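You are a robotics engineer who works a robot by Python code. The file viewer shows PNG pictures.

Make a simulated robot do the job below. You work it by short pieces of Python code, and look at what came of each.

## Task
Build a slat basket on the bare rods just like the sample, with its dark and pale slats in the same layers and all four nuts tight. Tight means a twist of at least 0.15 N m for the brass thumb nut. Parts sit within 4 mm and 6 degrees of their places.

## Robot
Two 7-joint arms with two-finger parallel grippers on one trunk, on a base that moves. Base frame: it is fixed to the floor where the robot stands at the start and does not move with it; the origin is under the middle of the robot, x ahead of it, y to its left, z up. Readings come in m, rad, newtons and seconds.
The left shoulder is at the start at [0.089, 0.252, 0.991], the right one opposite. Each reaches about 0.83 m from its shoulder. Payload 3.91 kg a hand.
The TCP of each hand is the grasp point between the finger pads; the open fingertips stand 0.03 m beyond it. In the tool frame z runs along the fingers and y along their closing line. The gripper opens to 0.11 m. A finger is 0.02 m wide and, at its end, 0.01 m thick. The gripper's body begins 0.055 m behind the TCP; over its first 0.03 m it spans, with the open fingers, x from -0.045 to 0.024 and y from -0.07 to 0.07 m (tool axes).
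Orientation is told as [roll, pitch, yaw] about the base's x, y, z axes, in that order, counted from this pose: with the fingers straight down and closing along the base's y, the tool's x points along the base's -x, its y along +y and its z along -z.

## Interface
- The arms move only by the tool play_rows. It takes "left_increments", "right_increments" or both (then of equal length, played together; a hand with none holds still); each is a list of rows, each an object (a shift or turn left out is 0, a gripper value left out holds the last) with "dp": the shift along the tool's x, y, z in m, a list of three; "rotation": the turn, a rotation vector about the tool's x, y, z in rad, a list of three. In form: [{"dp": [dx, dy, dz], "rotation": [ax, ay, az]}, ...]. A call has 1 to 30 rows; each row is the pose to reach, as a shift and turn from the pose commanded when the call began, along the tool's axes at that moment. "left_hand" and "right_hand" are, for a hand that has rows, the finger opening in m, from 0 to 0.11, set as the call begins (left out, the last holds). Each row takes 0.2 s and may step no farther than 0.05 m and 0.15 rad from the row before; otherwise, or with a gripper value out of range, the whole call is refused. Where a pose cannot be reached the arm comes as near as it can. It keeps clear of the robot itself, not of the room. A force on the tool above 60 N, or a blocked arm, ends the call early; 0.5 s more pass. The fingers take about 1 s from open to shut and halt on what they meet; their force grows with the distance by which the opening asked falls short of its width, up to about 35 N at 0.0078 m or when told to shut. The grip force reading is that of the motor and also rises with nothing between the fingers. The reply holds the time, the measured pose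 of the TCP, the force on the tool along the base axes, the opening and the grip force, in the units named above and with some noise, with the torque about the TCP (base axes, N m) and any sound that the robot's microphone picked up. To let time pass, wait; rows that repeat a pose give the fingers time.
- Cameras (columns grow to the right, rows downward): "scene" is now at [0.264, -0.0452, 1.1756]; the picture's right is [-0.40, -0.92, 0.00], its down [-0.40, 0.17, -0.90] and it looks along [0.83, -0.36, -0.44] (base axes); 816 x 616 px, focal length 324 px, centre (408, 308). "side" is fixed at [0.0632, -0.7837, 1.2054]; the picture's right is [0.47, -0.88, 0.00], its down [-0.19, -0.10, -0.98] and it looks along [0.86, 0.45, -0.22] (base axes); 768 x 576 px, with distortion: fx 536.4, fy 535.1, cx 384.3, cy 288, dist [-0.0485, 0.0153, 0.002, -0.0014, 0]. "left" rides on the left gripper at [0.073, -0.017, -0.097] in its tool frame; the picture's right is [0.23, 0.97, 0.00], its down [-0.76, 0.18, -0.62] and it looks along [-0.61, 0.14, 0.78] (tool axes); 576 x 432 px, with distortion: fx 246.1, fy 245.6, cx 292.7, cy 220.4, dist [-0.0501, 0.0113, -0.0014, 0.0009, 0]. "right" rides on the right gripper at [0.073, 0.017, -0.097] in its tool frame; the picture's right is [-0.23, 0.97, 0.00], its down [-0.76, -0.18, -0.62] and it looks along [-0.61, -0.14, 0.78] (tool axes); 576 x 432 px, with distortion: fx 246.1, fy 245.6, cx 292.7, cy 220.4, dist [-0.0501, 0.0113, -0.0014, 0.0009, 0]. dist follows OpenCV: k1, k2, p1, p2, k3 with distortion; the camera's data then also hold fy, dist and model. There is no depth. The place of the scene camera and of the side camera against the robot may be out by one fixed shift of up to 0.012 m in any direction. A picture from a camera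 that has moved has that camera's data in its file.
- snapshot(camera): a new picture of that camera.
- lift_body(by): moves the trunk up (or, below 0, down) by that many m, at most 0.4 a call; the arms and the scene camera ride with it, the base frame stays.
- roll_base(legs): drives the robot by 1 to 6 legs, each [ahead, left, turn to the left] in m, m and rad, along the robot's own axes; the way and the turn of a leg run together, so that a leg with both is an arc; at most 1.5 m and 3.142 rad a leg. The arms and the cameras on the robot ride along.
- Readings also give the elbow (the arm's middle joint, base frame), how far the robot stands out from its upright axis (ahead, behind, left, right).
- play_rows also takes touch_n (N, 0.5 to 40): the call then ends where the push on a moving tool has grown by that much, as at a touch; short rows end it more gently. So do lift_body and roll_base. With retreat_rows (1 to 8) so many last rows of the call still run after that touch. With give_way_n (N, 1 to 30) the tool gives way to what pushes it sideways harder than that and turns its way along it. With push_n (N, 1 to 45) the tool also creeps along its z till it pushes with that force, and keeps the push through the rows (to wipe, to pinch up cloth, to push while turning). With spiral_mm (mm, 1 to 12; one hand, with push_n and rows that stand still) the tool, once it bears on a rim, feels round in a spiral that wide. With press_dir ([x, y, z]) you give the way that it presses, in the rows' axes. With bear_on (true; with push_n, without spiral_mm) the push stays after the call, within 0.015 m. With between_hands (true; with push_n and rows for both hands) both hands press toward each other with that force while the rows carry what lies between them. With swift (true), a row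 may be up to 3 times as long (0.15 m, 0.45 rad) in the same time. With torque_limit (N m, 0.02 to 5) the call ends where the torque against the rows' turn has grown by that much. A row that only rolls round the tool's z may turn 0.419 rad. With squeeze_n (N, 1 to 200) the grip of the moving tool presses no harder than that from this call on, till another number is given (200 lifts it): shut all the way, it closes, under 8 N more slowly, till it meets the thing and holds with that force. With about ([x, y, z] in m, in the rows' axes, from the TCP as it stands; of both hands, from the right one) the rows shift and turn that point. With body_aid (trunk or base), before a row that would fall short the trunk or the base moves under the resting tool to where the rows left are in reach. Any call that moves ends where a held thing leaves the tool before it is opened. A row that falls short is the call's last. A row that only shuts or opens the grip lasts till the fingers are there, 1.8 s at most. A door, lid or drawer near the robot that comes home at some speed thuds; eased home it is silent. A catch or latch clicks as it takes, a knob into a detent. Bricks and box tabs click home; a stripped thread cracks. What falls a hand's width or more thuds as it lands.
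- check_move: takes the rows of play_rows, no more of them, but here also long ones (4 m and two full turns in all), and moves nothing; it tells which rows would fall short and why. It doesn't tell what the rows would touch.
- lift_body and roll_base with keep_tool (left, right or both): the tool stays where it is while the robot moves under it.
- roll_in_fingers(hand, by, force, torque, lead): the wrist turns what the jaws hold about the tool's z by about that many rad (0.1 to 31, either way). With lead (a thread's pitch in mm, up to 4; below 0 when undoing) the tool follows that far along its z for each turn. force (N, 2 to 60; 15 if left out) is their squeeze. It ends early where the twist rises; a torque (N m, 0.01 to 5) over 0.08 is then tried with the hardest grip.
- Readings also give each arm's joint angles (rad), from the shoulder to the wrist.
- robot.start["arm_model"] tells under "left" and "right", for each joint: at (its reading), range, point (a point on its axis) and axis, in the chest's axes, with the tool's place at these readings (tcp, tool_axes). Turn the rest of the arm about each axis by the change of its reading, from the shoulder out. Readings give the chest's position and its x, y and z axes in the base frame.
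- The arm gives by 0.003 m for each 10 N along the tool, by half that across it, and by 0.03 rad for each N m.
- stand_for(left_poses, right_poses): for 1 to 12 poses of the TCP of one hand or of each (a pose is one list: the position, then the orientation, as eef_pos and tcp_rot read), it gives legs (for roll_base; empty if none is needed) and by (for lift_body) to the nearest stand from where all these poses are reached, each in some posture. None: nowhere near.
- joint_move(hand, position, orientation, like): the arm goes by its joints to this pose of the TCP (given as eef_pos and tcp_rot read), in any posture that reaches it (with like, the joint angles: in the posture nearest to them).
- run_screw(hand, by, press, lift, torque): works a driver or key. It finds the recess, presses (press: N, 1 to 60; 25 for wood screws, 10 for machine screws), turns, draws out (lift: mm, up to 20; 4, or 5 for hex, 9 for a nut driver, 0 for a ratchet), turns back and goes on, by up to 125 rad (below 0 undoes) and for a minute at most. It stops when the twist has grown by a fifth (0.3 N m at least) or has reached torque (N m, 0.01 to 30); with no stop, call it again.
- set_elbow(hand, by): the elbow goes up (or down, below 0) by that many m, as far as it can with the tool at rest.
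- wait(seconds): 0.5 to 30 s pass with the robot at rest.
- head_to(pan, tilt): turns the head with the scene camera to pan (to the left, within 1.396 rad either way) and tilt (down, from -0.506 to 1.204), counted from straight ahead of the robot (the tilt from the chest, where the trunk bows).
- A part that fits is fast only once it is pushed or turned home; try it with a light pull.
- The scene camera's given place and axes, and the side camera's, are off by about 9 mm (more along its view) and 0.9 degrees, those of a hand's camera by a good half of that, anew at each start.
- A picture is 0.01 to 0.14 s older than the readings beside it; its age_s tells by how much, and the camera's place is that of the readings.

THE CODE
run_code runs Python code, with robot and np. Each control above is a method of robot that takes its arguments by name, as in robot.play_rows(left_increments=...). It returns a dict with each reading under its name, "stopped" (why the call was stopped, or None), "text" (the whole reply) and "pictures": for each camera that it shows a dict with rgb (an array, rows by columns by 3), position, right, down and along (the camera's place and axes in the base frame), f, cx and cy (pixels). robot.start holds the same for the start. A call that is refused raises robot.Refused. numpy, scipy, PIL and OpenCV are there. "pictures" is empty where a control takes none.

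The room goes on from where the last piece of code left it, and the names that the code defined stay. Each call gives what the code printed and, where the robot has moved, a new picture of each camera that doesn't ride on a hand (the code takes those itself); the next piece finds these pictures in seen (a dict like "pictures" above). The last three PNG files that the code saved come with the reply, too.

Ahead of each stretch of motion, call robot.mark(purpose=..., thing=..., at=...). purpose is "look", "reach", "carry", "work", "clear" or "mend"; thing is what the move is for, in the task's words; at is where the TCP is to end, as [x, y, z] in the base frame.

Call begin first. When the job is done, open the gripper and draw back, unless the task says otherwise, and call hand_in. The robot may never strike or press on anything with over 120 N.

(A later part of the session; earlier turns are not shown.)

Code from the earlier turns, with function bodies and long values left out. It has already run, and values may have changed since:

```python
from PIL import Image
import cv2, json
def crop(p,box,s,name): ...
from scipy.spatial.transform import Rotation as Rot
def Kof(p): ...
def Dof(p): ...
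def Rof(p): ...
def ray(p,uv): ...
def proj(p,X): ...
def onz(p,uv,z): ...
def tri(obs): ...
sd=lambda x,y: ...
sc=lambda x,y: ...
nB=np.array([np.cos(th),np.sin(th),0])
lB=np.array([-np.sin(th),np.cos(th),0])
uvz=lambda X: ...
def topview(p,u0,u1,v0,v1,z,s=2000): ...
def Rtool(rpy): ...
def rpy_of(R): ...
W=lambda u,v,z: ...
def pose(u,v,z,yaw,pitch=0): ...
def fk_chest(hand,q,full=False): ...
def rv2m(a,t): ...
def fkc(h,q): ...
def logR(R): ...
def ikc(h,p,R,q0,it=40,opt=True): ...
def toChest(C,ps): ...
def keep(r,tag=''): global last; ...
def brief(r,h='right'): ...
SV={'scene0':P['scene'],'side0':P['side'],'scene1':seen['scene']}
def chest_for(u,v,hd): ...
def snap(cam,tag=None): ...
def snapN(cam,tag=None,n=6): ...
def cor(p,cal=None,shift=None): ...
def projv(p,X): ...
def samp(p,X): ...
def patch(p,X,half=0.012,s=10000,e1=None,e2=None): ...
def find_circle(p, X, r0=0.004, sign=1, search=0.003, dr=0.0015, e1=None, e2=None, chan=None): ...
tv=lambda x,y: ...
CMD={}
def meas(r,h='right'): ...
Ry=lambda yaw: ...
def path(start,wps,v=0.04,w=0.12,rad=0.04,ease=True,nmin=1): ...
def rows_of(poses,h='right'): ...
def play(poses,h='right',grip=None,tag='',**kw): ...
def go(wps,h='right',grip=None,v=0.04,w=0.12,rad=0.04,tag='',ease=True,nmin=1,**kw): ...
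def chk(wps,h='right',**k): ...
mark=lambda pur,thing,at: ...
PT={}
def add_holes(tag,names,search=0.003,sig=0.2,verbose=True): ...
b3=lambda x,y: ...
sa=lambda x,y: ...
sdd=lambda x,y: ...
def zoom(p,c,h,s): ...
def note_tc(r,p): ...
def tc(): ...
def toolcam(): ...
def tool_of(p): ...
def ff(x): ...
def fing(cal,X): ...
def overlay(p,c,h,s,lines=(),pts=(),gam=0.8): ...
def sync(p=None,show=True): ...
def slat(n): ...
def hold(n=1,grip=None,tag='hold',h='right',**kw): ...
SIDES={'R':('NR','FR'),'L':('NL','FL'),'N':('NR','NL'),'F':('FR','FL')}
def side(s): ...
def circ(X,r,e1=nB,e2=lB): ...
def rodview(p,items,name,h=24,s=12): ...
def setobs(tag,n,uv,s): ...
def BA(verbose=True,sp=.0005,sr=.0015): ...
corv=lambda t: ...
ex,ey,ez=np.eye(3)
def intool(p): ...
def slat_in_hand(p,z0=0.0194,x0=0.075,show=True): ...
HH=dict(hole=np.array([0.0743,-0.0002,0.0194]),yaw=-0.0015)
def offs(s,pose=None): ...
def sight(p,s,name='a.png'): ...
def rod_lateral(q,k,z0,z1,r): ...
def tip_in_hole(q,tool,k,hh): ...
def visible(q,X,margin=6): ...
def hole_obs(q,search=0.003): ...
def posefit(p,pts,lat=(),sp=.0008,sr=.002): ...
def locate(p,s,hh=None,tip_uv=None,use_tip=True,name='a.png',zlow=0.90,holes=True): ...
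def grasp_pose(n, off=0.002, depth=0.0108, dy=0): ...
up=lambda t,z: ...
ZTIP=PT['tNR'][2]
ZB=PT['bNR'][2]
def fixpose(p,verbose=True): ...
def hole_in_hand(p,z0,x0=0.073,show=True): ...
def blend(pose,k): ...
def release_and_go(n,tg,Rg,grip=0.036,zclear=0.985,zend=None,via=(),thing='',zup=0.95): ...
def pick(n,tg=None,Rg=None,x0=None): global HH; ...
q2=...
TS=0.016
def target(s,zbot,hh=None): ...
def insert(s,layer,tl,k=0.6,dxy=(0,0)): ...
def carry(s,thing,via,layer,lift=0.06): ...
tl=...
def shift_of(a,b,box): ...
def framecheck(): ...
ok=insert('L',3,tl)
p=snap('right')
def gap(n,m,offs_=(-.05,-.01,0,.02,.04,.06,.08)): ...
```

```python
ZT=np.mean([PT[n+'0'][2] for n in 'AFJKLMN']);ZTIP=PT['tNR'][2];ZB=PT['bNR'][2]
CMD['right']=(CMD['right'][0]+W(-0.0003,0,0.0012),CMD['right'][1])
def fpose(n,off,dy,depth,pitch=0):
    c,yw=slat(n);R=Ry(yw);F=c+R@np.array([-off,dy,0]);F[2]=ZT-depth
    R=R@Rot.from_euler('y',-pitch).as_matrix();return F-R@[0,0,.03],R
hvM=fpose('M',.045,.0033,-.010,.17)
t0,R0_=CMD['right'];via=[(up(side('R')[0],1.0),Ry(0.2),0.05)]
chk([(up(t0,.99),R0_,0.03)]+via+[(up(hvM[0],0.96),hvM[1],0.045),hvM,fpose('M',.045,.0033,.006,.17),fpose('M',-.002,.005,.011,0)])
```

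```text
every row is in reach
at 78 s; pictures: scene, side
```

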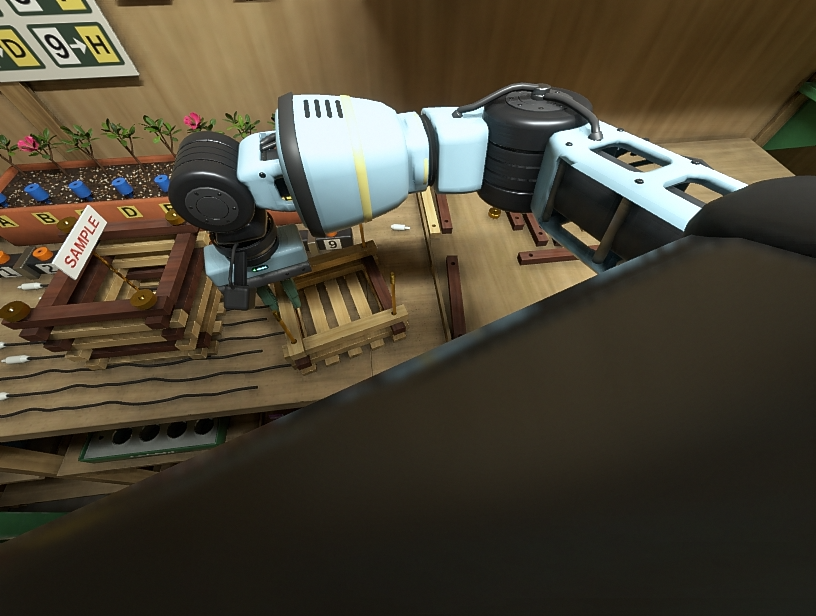

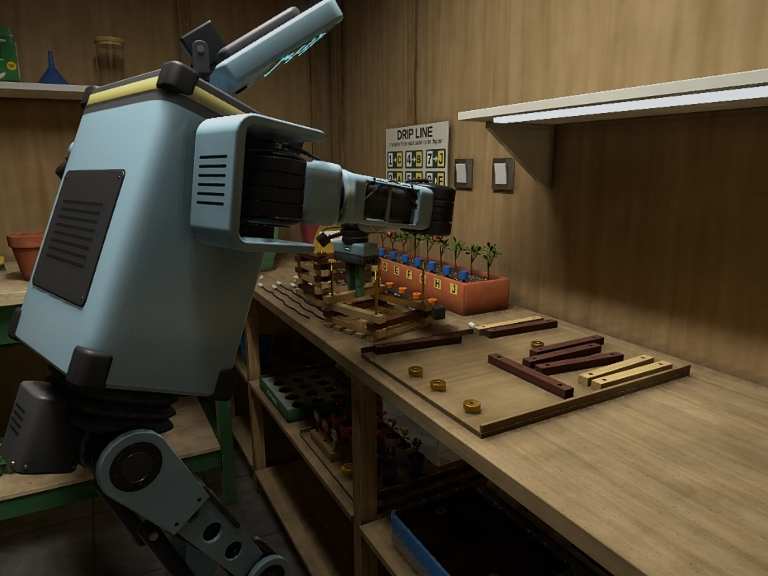

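```python
hvM=fpose('M',.045,.0023,-.010,.17)
r=release_and_go('M',*hvM,grip=0.028,zclear=0.99,via=via,zup=0.96,thing='pale slat');print(r['right_joint angles'])
p=snapN('right','r15');q2,tl=fixpose(p)
def finger_report(n,tl,w):
    c,yw=slat(n);R=Ry(yw);F=tl[0]+tl[1]@[0,0,.03];d=R.T@(F-c)
    print('  fingertips: along %.1f, lateral %.1f, over top %.1f mm; inner gaps left %.1f right %.1f; yaw err %.1f mrad'%(-d[0]*1e3,d[1]*1e3,(F[2]-ZT)*1e3,(d[1]+w/2-.01)*1e3,(w/2-d[1]-.01)*1e3,(R.T@tl[1][:,1])[0]*1e3))
finger_report('M',tl,r['right_gripper_width'])
crop(p,(0,0,576,300),2.2,'a.png');Image.fromarray(topview(q2,1.24,1.40,-0.12,0.04,ZT,6000)).save('b.png')
```

```text
[open] t=79.0 stop=None uvz=[1.0394 0.5289 0.9332] err=[-0.6 -0.4  0.9] rerr=[-0. -4.  2.] F=[-0.3, -0.1, 0.0] M=[0.01, 0.01, -0.01] w=0.0277 g=0.0 
[to M] t=83.5 stop=None uvz=[ 1.3164 -0.0386  0.904 ] err=[ 0.3 -0.7 -0.5] rerr=[-2.  2.  1.] F=[0.6, 0.1, -0.2] M=[0.01, -0.01, -0.03] w=0.0277 g=0.1 
[1.712, 1.061, -1.44, 0.941, 1.494, -1.262, 0.166]
  holes ['J1', 'K1', 'L1', 'M1'] rms 0.28 fix [ 0.6  0.2 -0.7 -0.3 -0.1  0.3] | actual-cmd [ 0.5 -0.6 -0.4] [-1.5  0.  -1.4]
  fingertips: along 45.5, lateral 1.7, over top 9.6 mm; inner gaps left 5.5 right 2.2; yaw err -1.4 mrad
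at 83 s; pictures: scene, side, a.png, b.png
```

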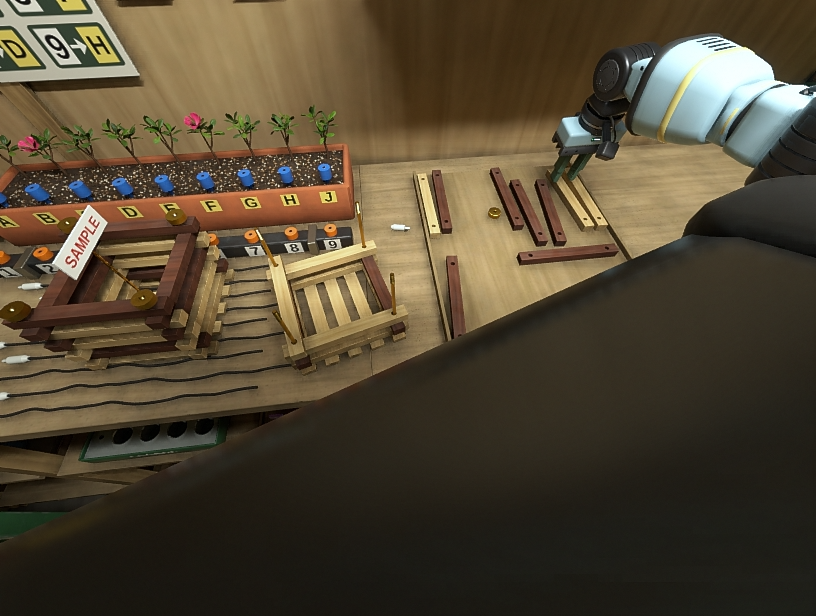

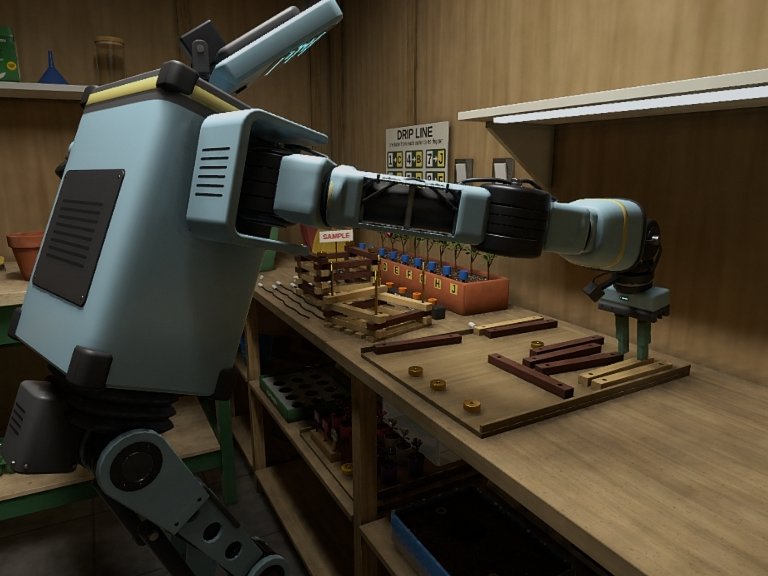

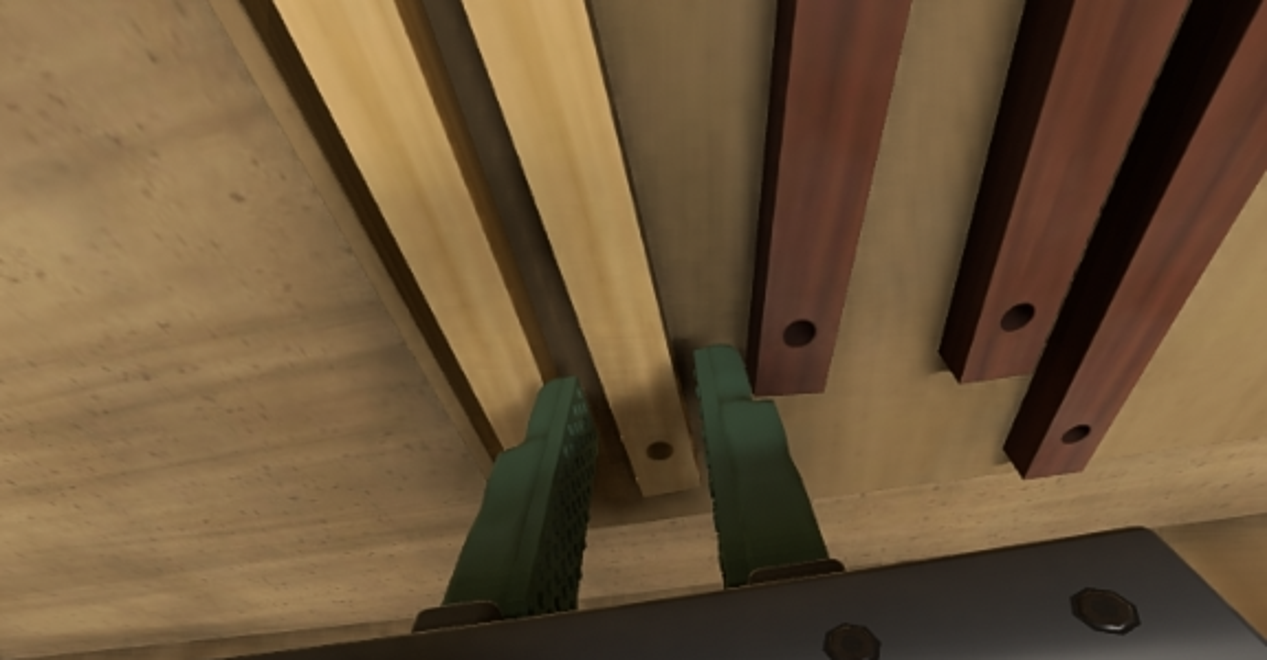

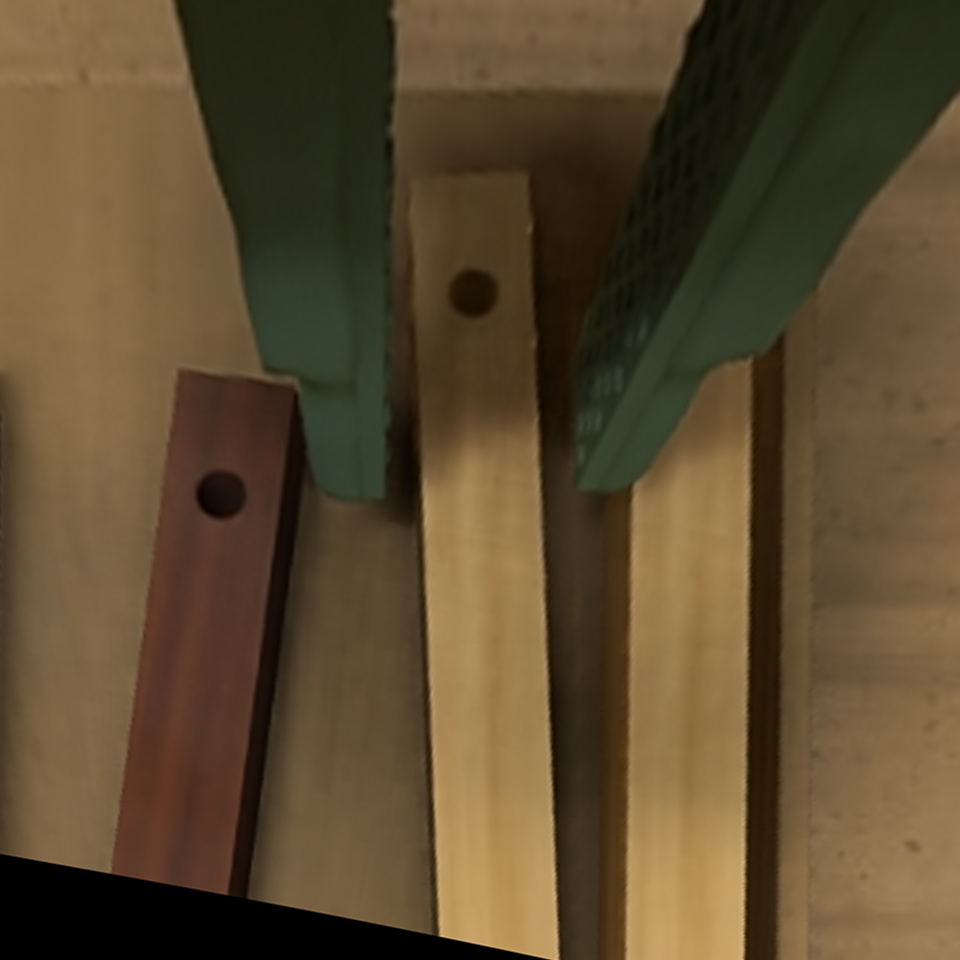

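```python
import matplotlib;matplotlib.use('Agg');import matplotlib.pyplot as plt
for n,uv in hole_obs(q2):setobs('r15',n,uv,.2)
Q15=q2
fig,ax=plt.subplots(2,1,figsize=(15,11))
def prof(q,u0,u1,vs):
    G=np.linspace(u0,u1,30)[:,None,None]*nB+vs[None,:,None]*lB+ZT*ez
    return samp(q,G).mean(0).mean(1)
vs=np.arange(-.105,-.06,.0001)
for t,q in(('r0',corv('r0')),('r15',Q15),('scene3',corv('scene3')),('side',corv('side0'))):
    c=uvz(q['position']);ax[0].plot(vs*1e3,prof(q,1.25,1.28,vs),label='%s v %.3f h %.3f'%(t,c[1],c[2]-ZT))
vs=np.arange(.25,.30,.0001)
for t,q,a,b in(('r7',corv('r7'),1.26,1.29),('scene3',corv('scene3'),1.26,1.29),('r1',corv('r1'),1.17,1.19),('r13',corv('r13'),1.10,1.12),('r3',corv('r3'),1.10,1.12)):
    c=uvz(q['position']);ax[1].plot(vs*1e3,prof(q,a,b,vs),label='%s v %.3f h %.3f u %.2f'%(t,c[1],c[2]-ZT,a))
for a in ax:a.legend();a.minorticks_on();a.grid(which='both',alpha=.4)
plt.tight_layout();plt.savefig('a.png');plt.close()
for n in 'NGA':print(n,uvz(PT[n+'0']),uvz(PT[n+'1']))
```

```text
Traceback (most recent call last):
  File "code48", line 2, in <module>
    import matplotlib;matplotlib.use('Agg');import matplotlib.pyplot as plt
    ^^^^^^^^^^^^^^^^^
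ModuleNotFoundError: No module named 'matplotlib'
at 83 s; pictures: none, as the robot has not moved
```

```python
for n,uv in hole_obs(q2):setobs('r15',n,uv,.2)
Q15=q2
def strip(q,u0,u1,vs,label):
    G=np.linspace(u1,u0,110)[:,None,None]*nB+vs[None,:,None]*lB+ZT*ez
    a=samp(q,G);a=np.clip(a*200/np.percentile(a,97),0,255).astype('u1').copy();c=uvz(q['position'])
    for i,v in enumerate(vs):
        k=v*1e3
        if abs(k-round(k))<.017:
            cv2.line(a,(i,110),(i,95 if round(k)%5==0 else 104),(0,255,255),1)
            if round(k)%5==0:cv2.putText(a,str(round(k)),(i-14,90),0,.45,(0,255,255),1)
    cv2.putText(a,'%s v %.3f h %.3f u %.2f'%(label,c[1],c[2]-ZT,u0),(5,18),0,.55,(255,255,255),1);return a
vs=np.arange(-.06,-.105,-1/30000);S_=[strip(q,1.26,1.28,vs,t) for t,q in(('r0',corv('r0')),('r15',Q15),('scene3',corv('scene3')),('side',corv('side0')))]
vs=np.arange(.295,.25,-1/30000)[:S_[0].shape[1]];S2=[strip(q,a,a+.02,vs,t) for t,q,a in(('r7',corv('r7'),1.27),('scene3',corv('scene3'),1.27),('r1',corv('r1'),1.17),('r13',corv('r13'),1.10),('r3',corv('r3'),1.10),('r4',corv('r4'),1.10))]
w_=min(s.shape[1] for s in S_+S2);Image.fromarray(np.vstack([s[:,:w_] for s in S_+S2])).save('a.png')
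for n in 'NGA':print(n,uvz(PT[n+'0']),uvz(PT[n+'1']))
```

```text
N [ 1.2004 -0.0737  0.8649] [ 1.3504 -0.0753  0.8649]
G [1.222  0.2649 0.8649] [1.372  0.2631 0.8649]
A [0.9734 0.2761 0.8649] [1.1205 0.2471 0.8649]
at 83 s; pictures: a.png
```

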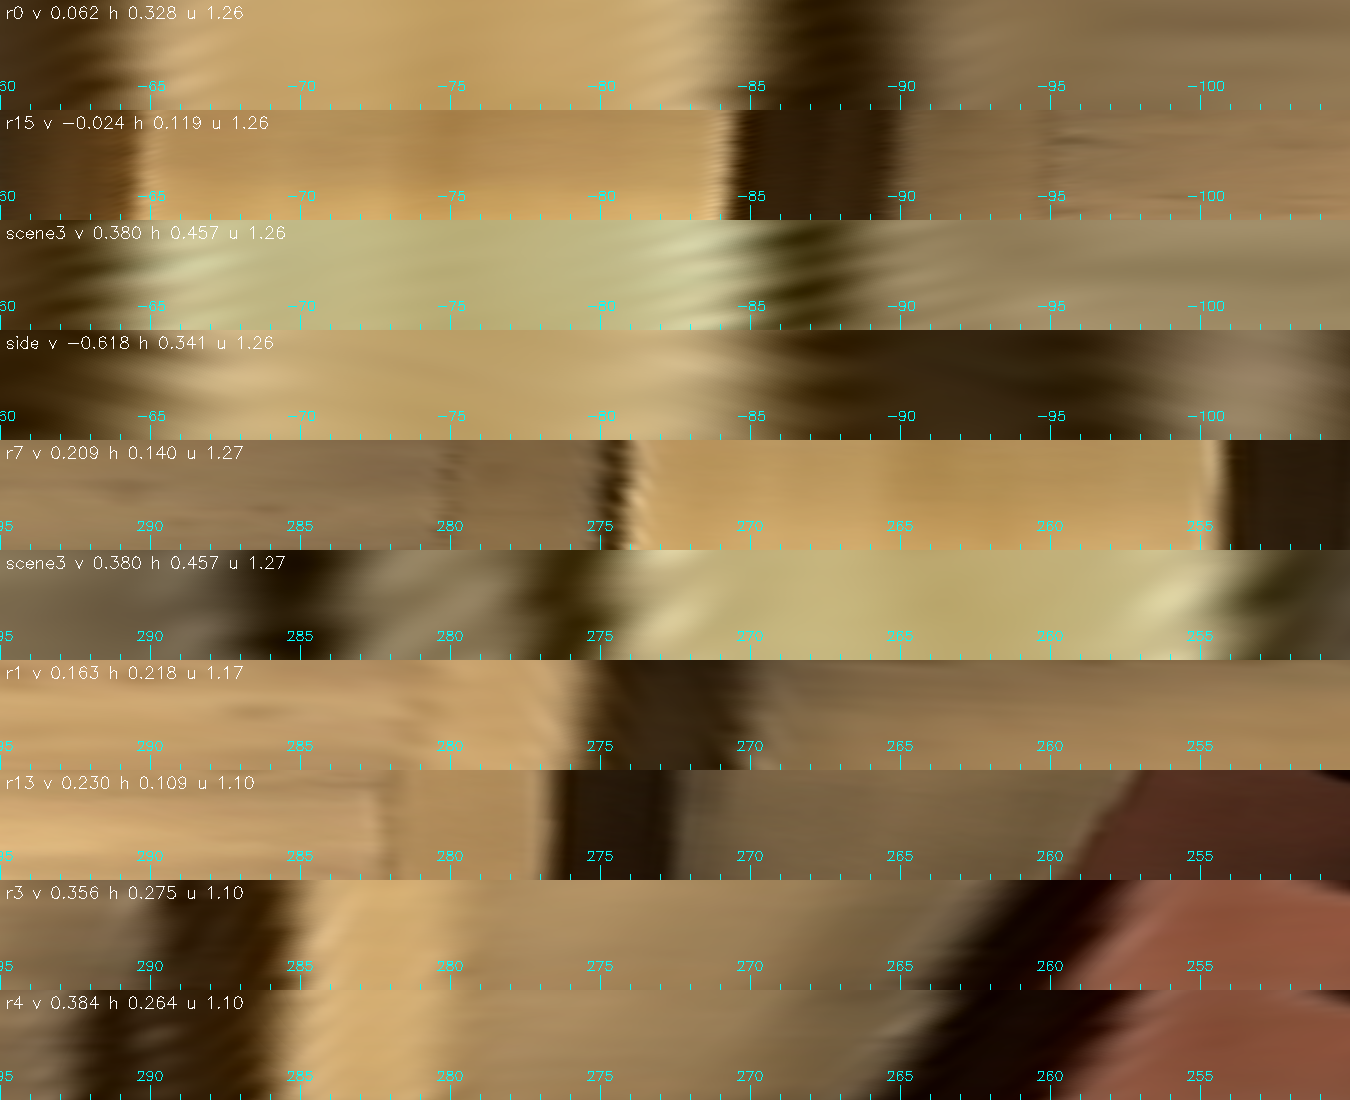

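```python
blend(tl,0.7)
a=fpose('M',.045,.0023,-.004,.17);b=fpose('M',.044,.0023,.005,.17)
r=play(path(CMD['right'],[a,b],v=.005,rad=.001,ease=False),touch_n=3,tag='enter gap')
if not r['stopped']:
    r=go([fpose('M',.025,.0032,.009,.10)+(0.01,),fpose('M',-.002,.0042,.0112,0)],v=.015,w=.06,tag='slide to middle')
    p=snapN('right','r16');crop(p,(0,0,576,300),2,'a.png')
    ok=pick('M');print(ok)
```

```text
[enter gap] t=84.4 stop=None uvz=[ 1.3162 -0.0391  0.8891] err=[ 1.1 -1.1 -0.4] rerr=[-4.  3. -0.] F=[-0.1, 0.3, 0.1] M=[-0.05, -0.02, -0.02] w=0.0277 g=0.0 
[slide to middle] t=85.8 stop=None uvz=[ 1.273  -0.0365  0.8834] err=[-1.2  1.1 -0.3] rerr=[-4.  0. -1.] F=[-0.3, 0.2, 0.4] M=[0.01, -0.01, 0.03] w=0.0277 g=0.1 
[close] t=86.4 stop=None uvz=[ 1.2731 -0.0363  0.8833] err=[-1.1  1.3 -0.4] rerr=[-3.  2. -1.] F=[-0.1, -0.6, -0.6] M=[0.0, 0.02, 0.02] w=0.0187 g=34.7 
 hole mm [72.14 -0.07 18.59] r 4.05 0.02 edges y0 mm/slope mrad [(array([-10.09,   0.89]), np.float64(0.04)), (array([ 9.95, -1.03]), np.float64(0.03))]
  width 19.95 expected x 73.0 {'hole': array([ 0.0721, -0.0001,  0.0186]), 'yaw': -0.001}
True
at 86 s; pictures: scene, side, a.png
```

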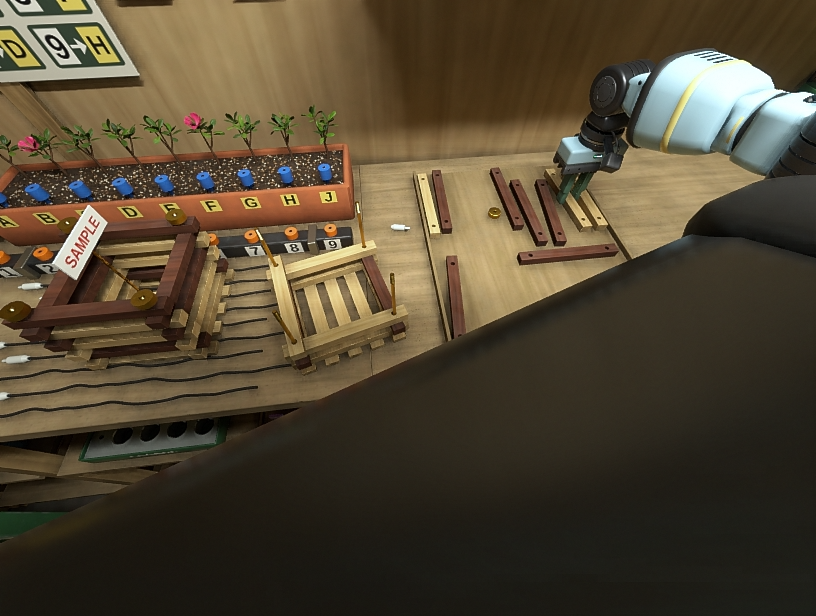

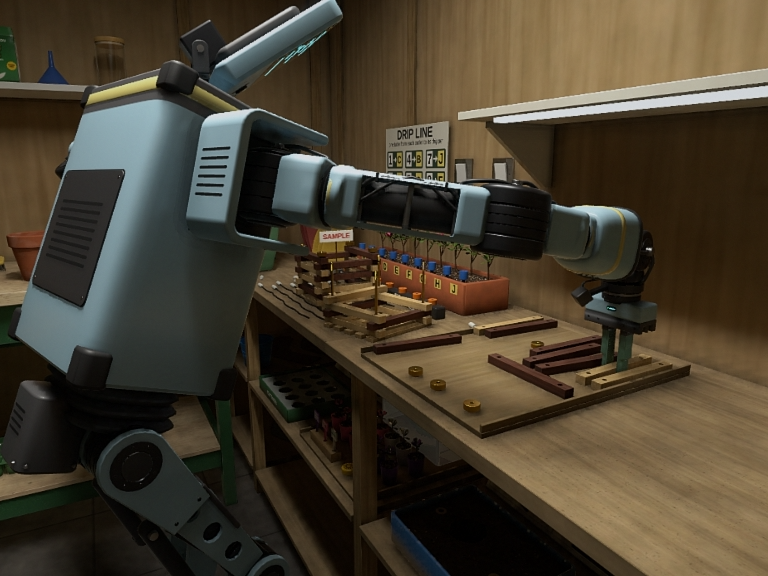

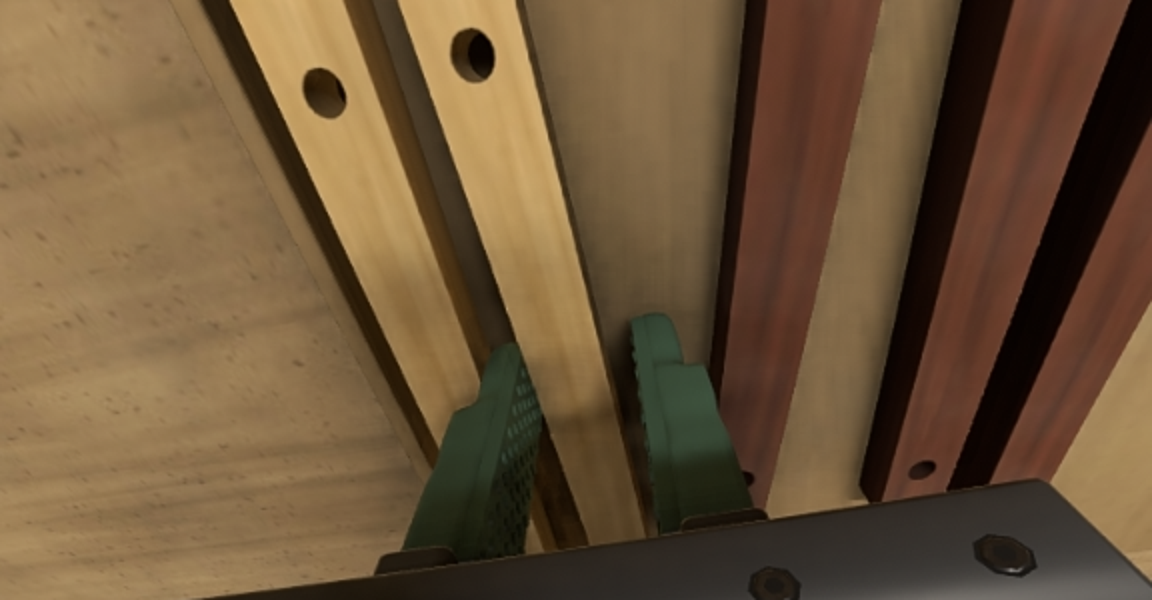

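```python
r=carry('R','pale slat, layer 3, onto the right rods',[(W(1.13,0.22,1.06),Ry(0.2),0.08)],3)
if r:p=snapN('right','r17');tl=locate(p,'R',zlow=0.925)
```

```text
[carry] t=90.2 stop=None uvz=[1.0765 0.3864 1.0329] err=[-0.9  2.1 -2. ] rerr=[-3. -3.  1.] F=[0.1, 0.8, 0.0] M=[-0.03, 0.03, 0.0] w=0.0187 g=35.1 
  q [1.962, 0.574, -1.443, 1.831, 1.602, -1.696, 1.328] elbow [1.05   0.0784 1.1831]
  tip seen off by mm [-0.8 -1.2  0. ] score 375 24
  rod FL 0.949 lateral mm -0.93 score 0.092
  rod FL 0.925 lateral mm -0.44 score 0.127
  9 holes; res tip [ 0.5 -2. ] lat [0.2 3.3] rms 0.9
  fix mm/mrad [-0.2  1.2  0.2 -1.6  0.6 -0.4] | actual-cmd [-0.8  1.4 -1.8] [-1.2 -5.6 -0.8] | hole-rod [array([0.2, 1.5, 4.8]), array([0.2, 1.4, 5.6])]
at 90 s; pictures: scene, side, a.png
```

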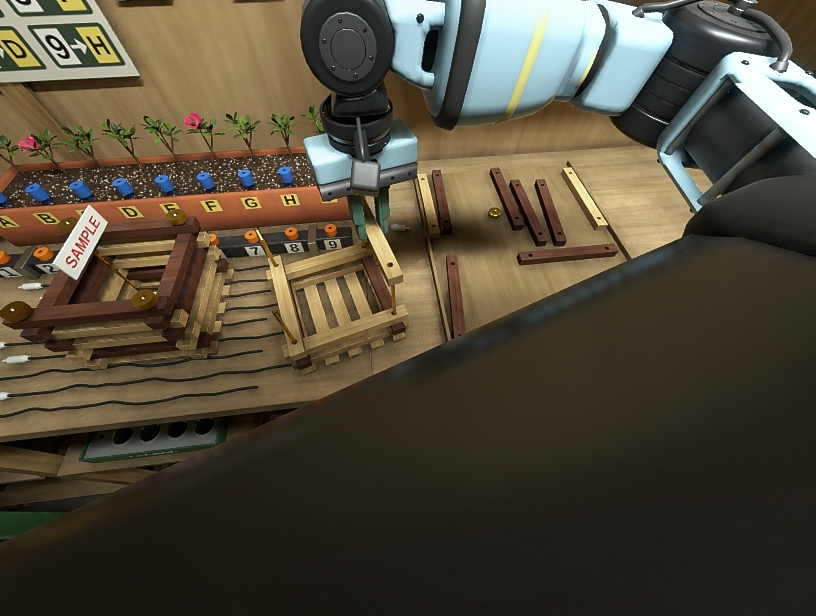

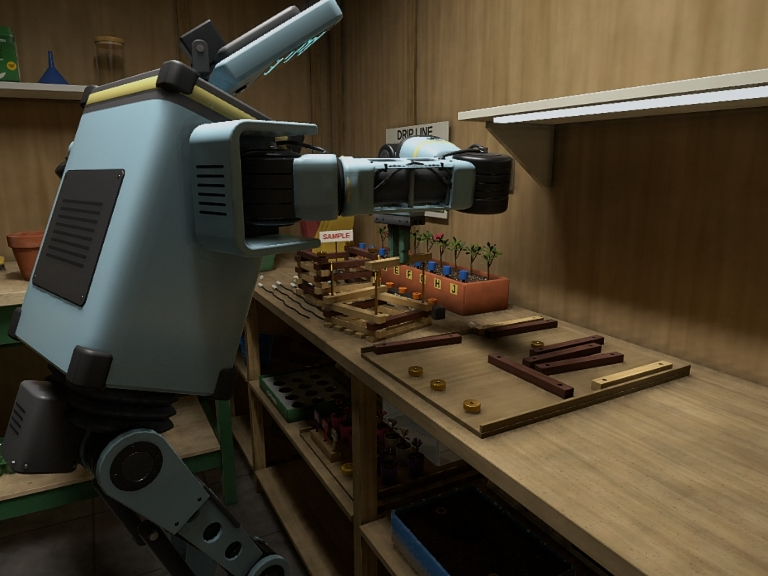

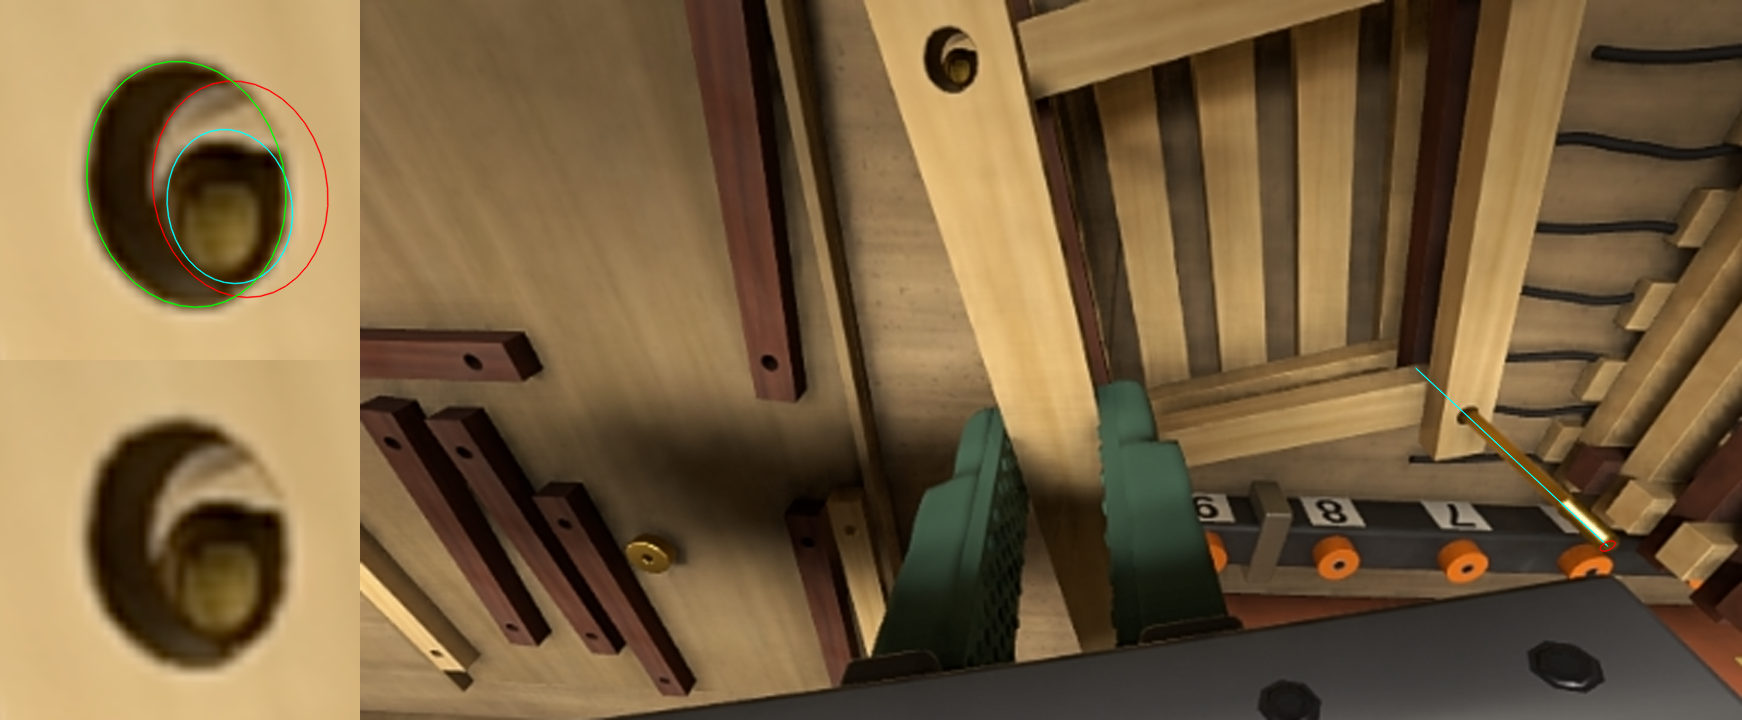

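```python
ok=insert('R',3,tl,k=0.75,dxy=(-0.0003,0));print(ok)
if ok:
    p=snap('right');crop(p,(0,0,576,300),1.5,'b.png')
    c,yw=slat('F');R=Ry(yw);cl,yl=slat('L');Rl=Ry(yl)
    print('gap F-L',[round((-(R.T@(cl+Rl@[.095,s,0]-c))[1]-.01)*1e3,1) for s in(-.01,.01)])
    tg,Rg=grasp_pose('F',off=-0.001,dy=0.004,depth=.011)
    r=release_and_go('F',tg,Rg,grip=0.032,zclear=0.995,via=[(W(1.10,0.29,1.0),Ry(.5),0.05)],thing='dark slat')
    p=snapN('right','r18');q2,tl=fixpose(p);finger_report('F',tl,r['right_gripper_width']);crop(p,(0,0,576,300),1.5,'a.png')
```

```text
[enter R] t=91.8 stop=None uvz=[1.0769 0.3844 1.0102] err=[-0.8 -0.  -0.7] rerr=[ 3.  2. -0.] F=[1.0, 0.4, 0.6] M=[-0.02, 0.0, 0.03] w=0.0187 g=34.9 
[slide] t=93.2 stop=None uvz=[1.0767 0.384  0.9344] err=[-1.1 -0.4  1.4] rerr=[ 4.  2. -0.] F=[0.6, -0.4, -0.4] M=[0.02, -0.01, 0.0] w=0.0187 g=35.0 
  slat bottom - seat mm 1.4
True
gap F-L [np.float64(16.7), np.float64(19.2)]
[open] t=93.7 stop=None uvz=[1.0767 0.384  0.934 ] err=[-1.1 -0.4  1. ] rerr=[ 4.  2. -0.] F=[0.2, 0.4, -0.3] M=[0.0, -0.02, 0.01] w=0.0318 g=0.0 
[to F] t=97.3 stop=None uvz=[1.1165 0.0208 0.8839] err=[-0.6 -1.6 -0. ] rerr=[-0.  1.  2.] F=[-0.3, -0.8, 0.8] M=[-0.02, 0.02, -0.01] w=0.0318 g=0.1 
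  holes ['F0', 'K1', 'L0'] rms 0.31 fix [-0.1 -1.7 -0.8 -0.4 -0.4  0.5] | actual-cmd [-1.5 -0.4 -0.2] [0.9 1.6 0.4]
  fingertips: along -1.4, lateral 5.5, over top -11.2 mm; inner gaps left 11.4 right 0.4; yaw err 0.4 mrad
at 97 s; pictures: scene, side, b.png, a.png
```

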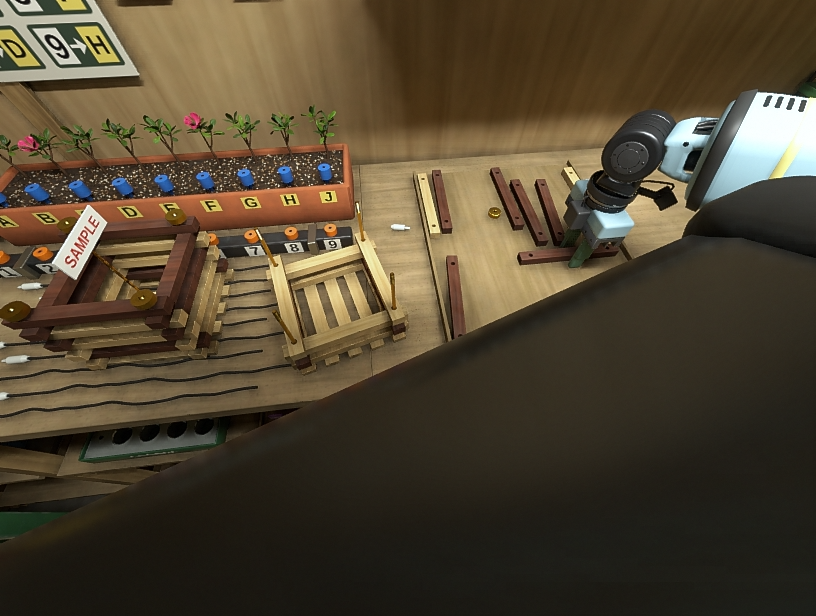

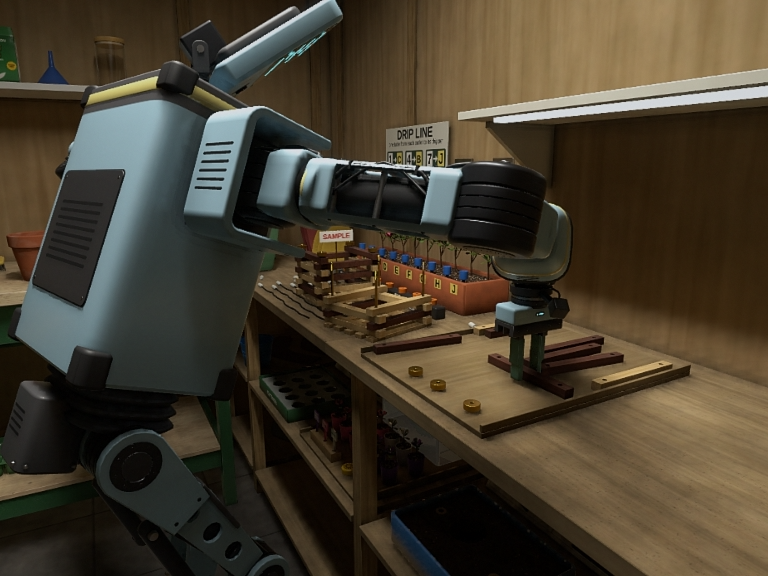

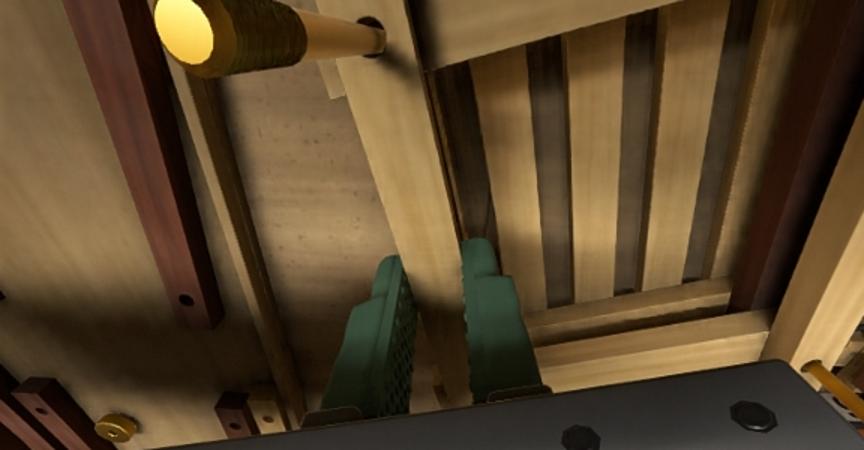

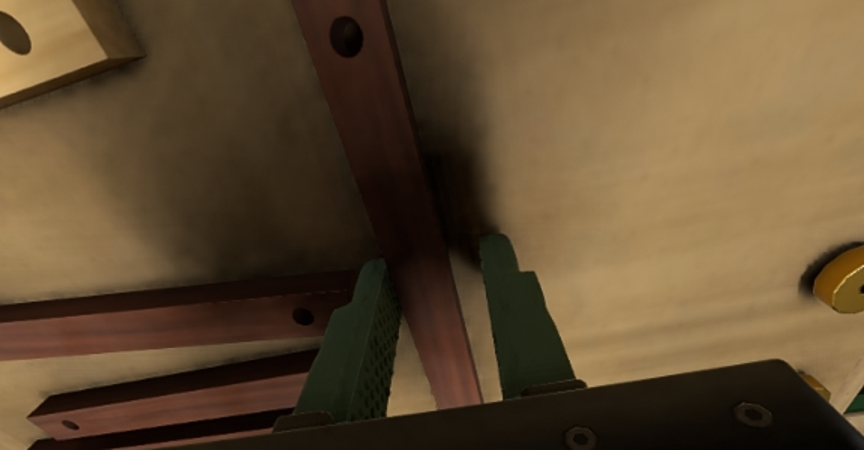

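```python
blend((tl[0],CMD['right'][1]),0.5)
ok=pick('F');print(ok)
if ok:
    r=carry('F','dark slat, layer 4, onto the far rods',[(W(1.13,0.18,1.06),Ry(1.72),0.08)],4)
    if r:p=snapN('right','r19');tl=locate(p,'F',zlow=0.935)
```

```text
[close] t=97.9 stop=None uvz=[1.1165 0.0207 0.884 ] err=[ 0.2 -1.4  0.2] rerr=[-0.  1.  2.] F=[-0.2, -0.2, -0.2] M=[0.04, -0.02, -0.03] w=0.0189 g=34.9 
 hole mm [73.53  0.01 19.  ] r 4.1 0.03 edges y0 mm/slope mrad [(array([-9.7 , -5.31]), np.float64(0.04)), (array([ 10.56, -10.1 ]), np.float64(0.15))]
  width 20.02 expected x 73.8 {'hole': array([0.0735, 0.    , 0.0187]), 'yaw': -0.001}
True
[carry] t=101.7 stop=None uvz=[1.1351 0.4744 1.0364] err=[ 0.7 -0.7  1.4] rerr=[0. 0. 1.] F=[-1.1, -0.3, -0.4] M=[0.0, 0.02, 0.01] w=0.0189 g=35.0 
  q [1.988, 0.279, -1.471, 1.342, 1.574, -1.681, -0.438] elbow [1.0515 0.1796 1.1906]
  tip seen off by mm [-2.   1.7  0. ] score 438 27
  rod NL 0.949 lateral mm 0.94 score 0.095
  rod NL 0.935 lateral mm 1.56 score 0.093
  0 holes; res tip [-0.  -0.5] lat [-0.4  3.7] rms 1.78
  fix mm/mrad [ 1.3 -2.4  0.   0.1 -0.8 -4.6] | actual-cmd [ 0.9 -0.9  1.4] [ 2.7  1.3 -3.6] | hole-rod [array([ 0.9, -0.4,  8.2]), array([ 1. , -0.9,  8.6])]
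at 102 s; pictures: scene, side, a.png
```

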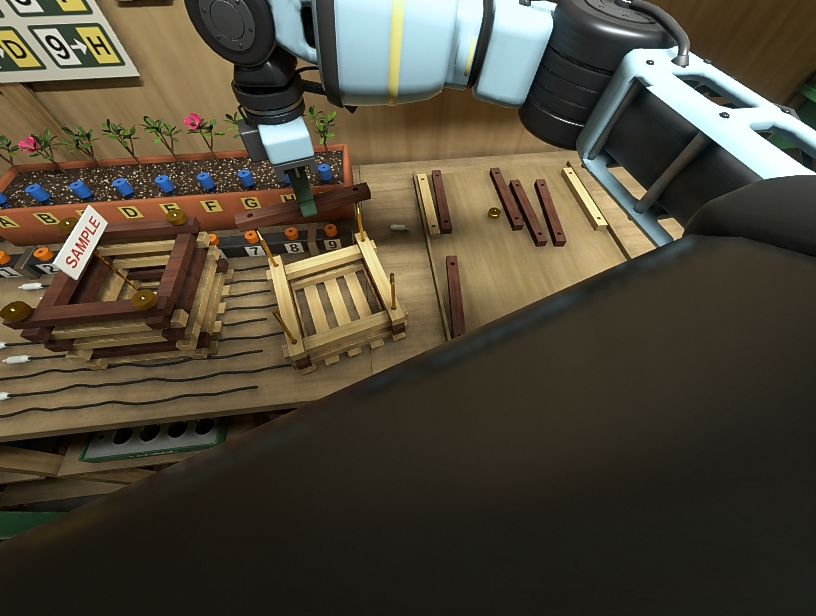

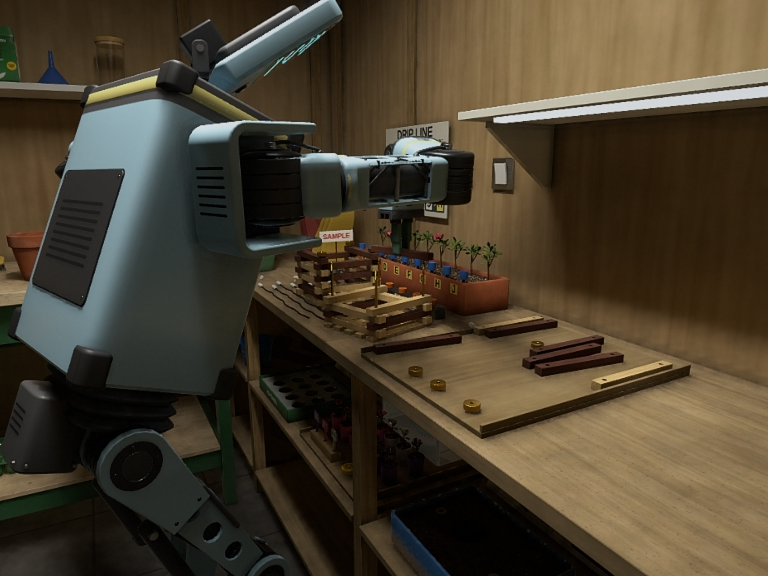

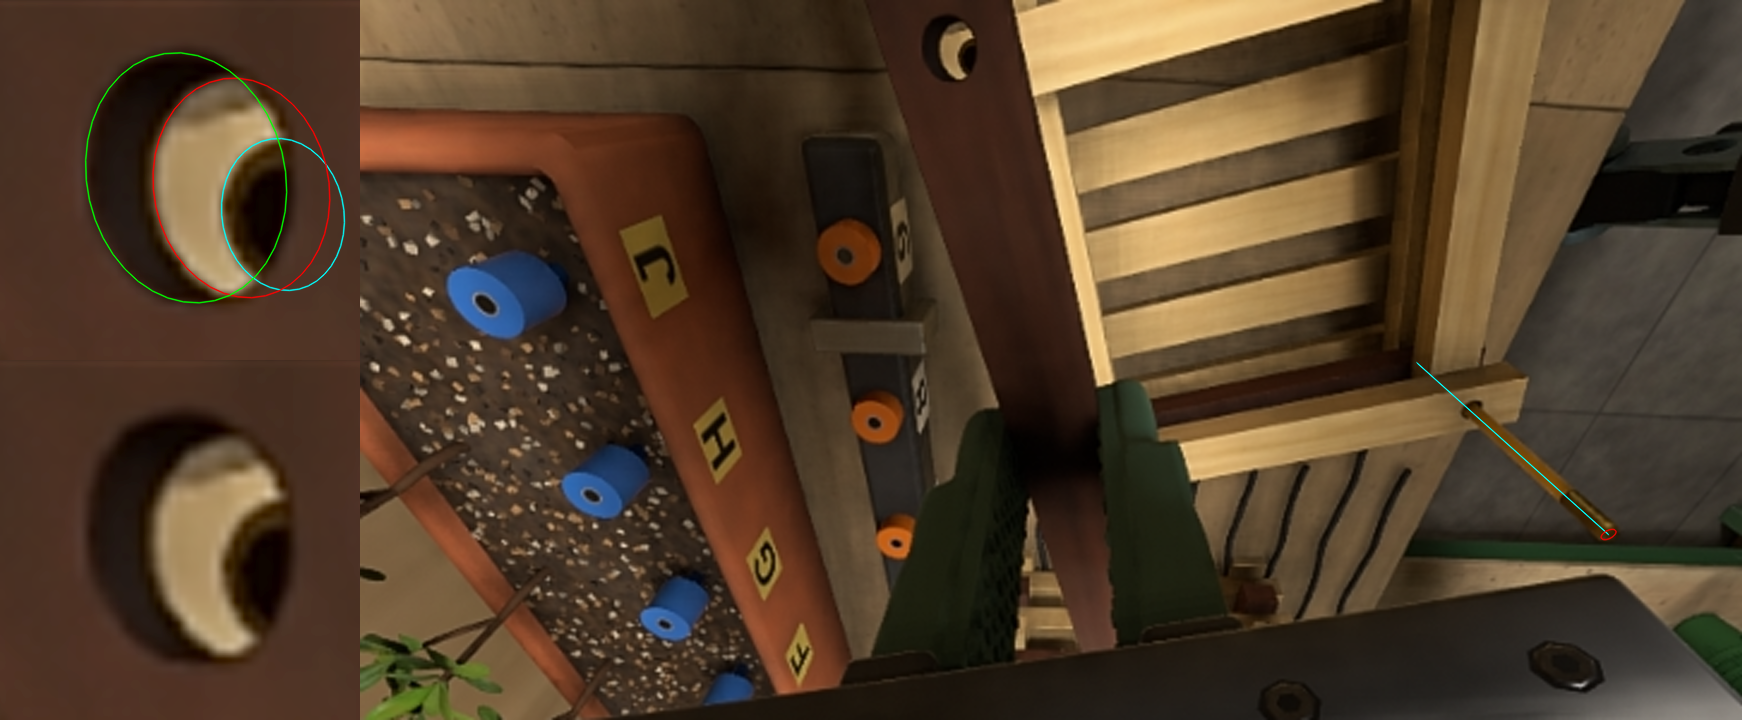

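```python
ok=insert('F',4,tl,k=0.75);print(ok)
if ok:
    p=snap('right');crop(p,(0,0,576,300),1.5,'b.png')
    hv=fpose('H',.070,-.0027,-.010,.30)
    t0,R0_=CMD['right'];via=[(W(1.17,0.33,1.04),Ry(1.0),0.05)]
    chk([(up(t0,1.04),R0_,0.03)]+via+[(up(hv[0],0.95),hv[1],0.045),hv,fpose('H',.07,-.0027,.006,.3),fpose('H',-.002,-.005,.011,0)])
```

```text
[enter F] t=103.4 stop=None uvz=[1.1338 0.4737 1.0103] err=[-0.6 -1.4 -0.7] rerr=[0. 0. 1.] F=[0.0, -1.0, -0.8] M=[0.01, 0.01, 0.03] w=0.0189 g=35.4 
[slide] t=104.7 stop=None uvz=[1.1343 0.4746 0.9491] err=[-0.1 -0.5  0. ] rerr=[-2.  1.  1.] F=[0.0, -1.0, 0.7] M=[-0.11, 0.0, -0.01] w=0.0189 g=35.1 
  slat bottom - seat mm 0.0
True
every row is in reach
at 105 s; pictures: scene, side, b.png
```

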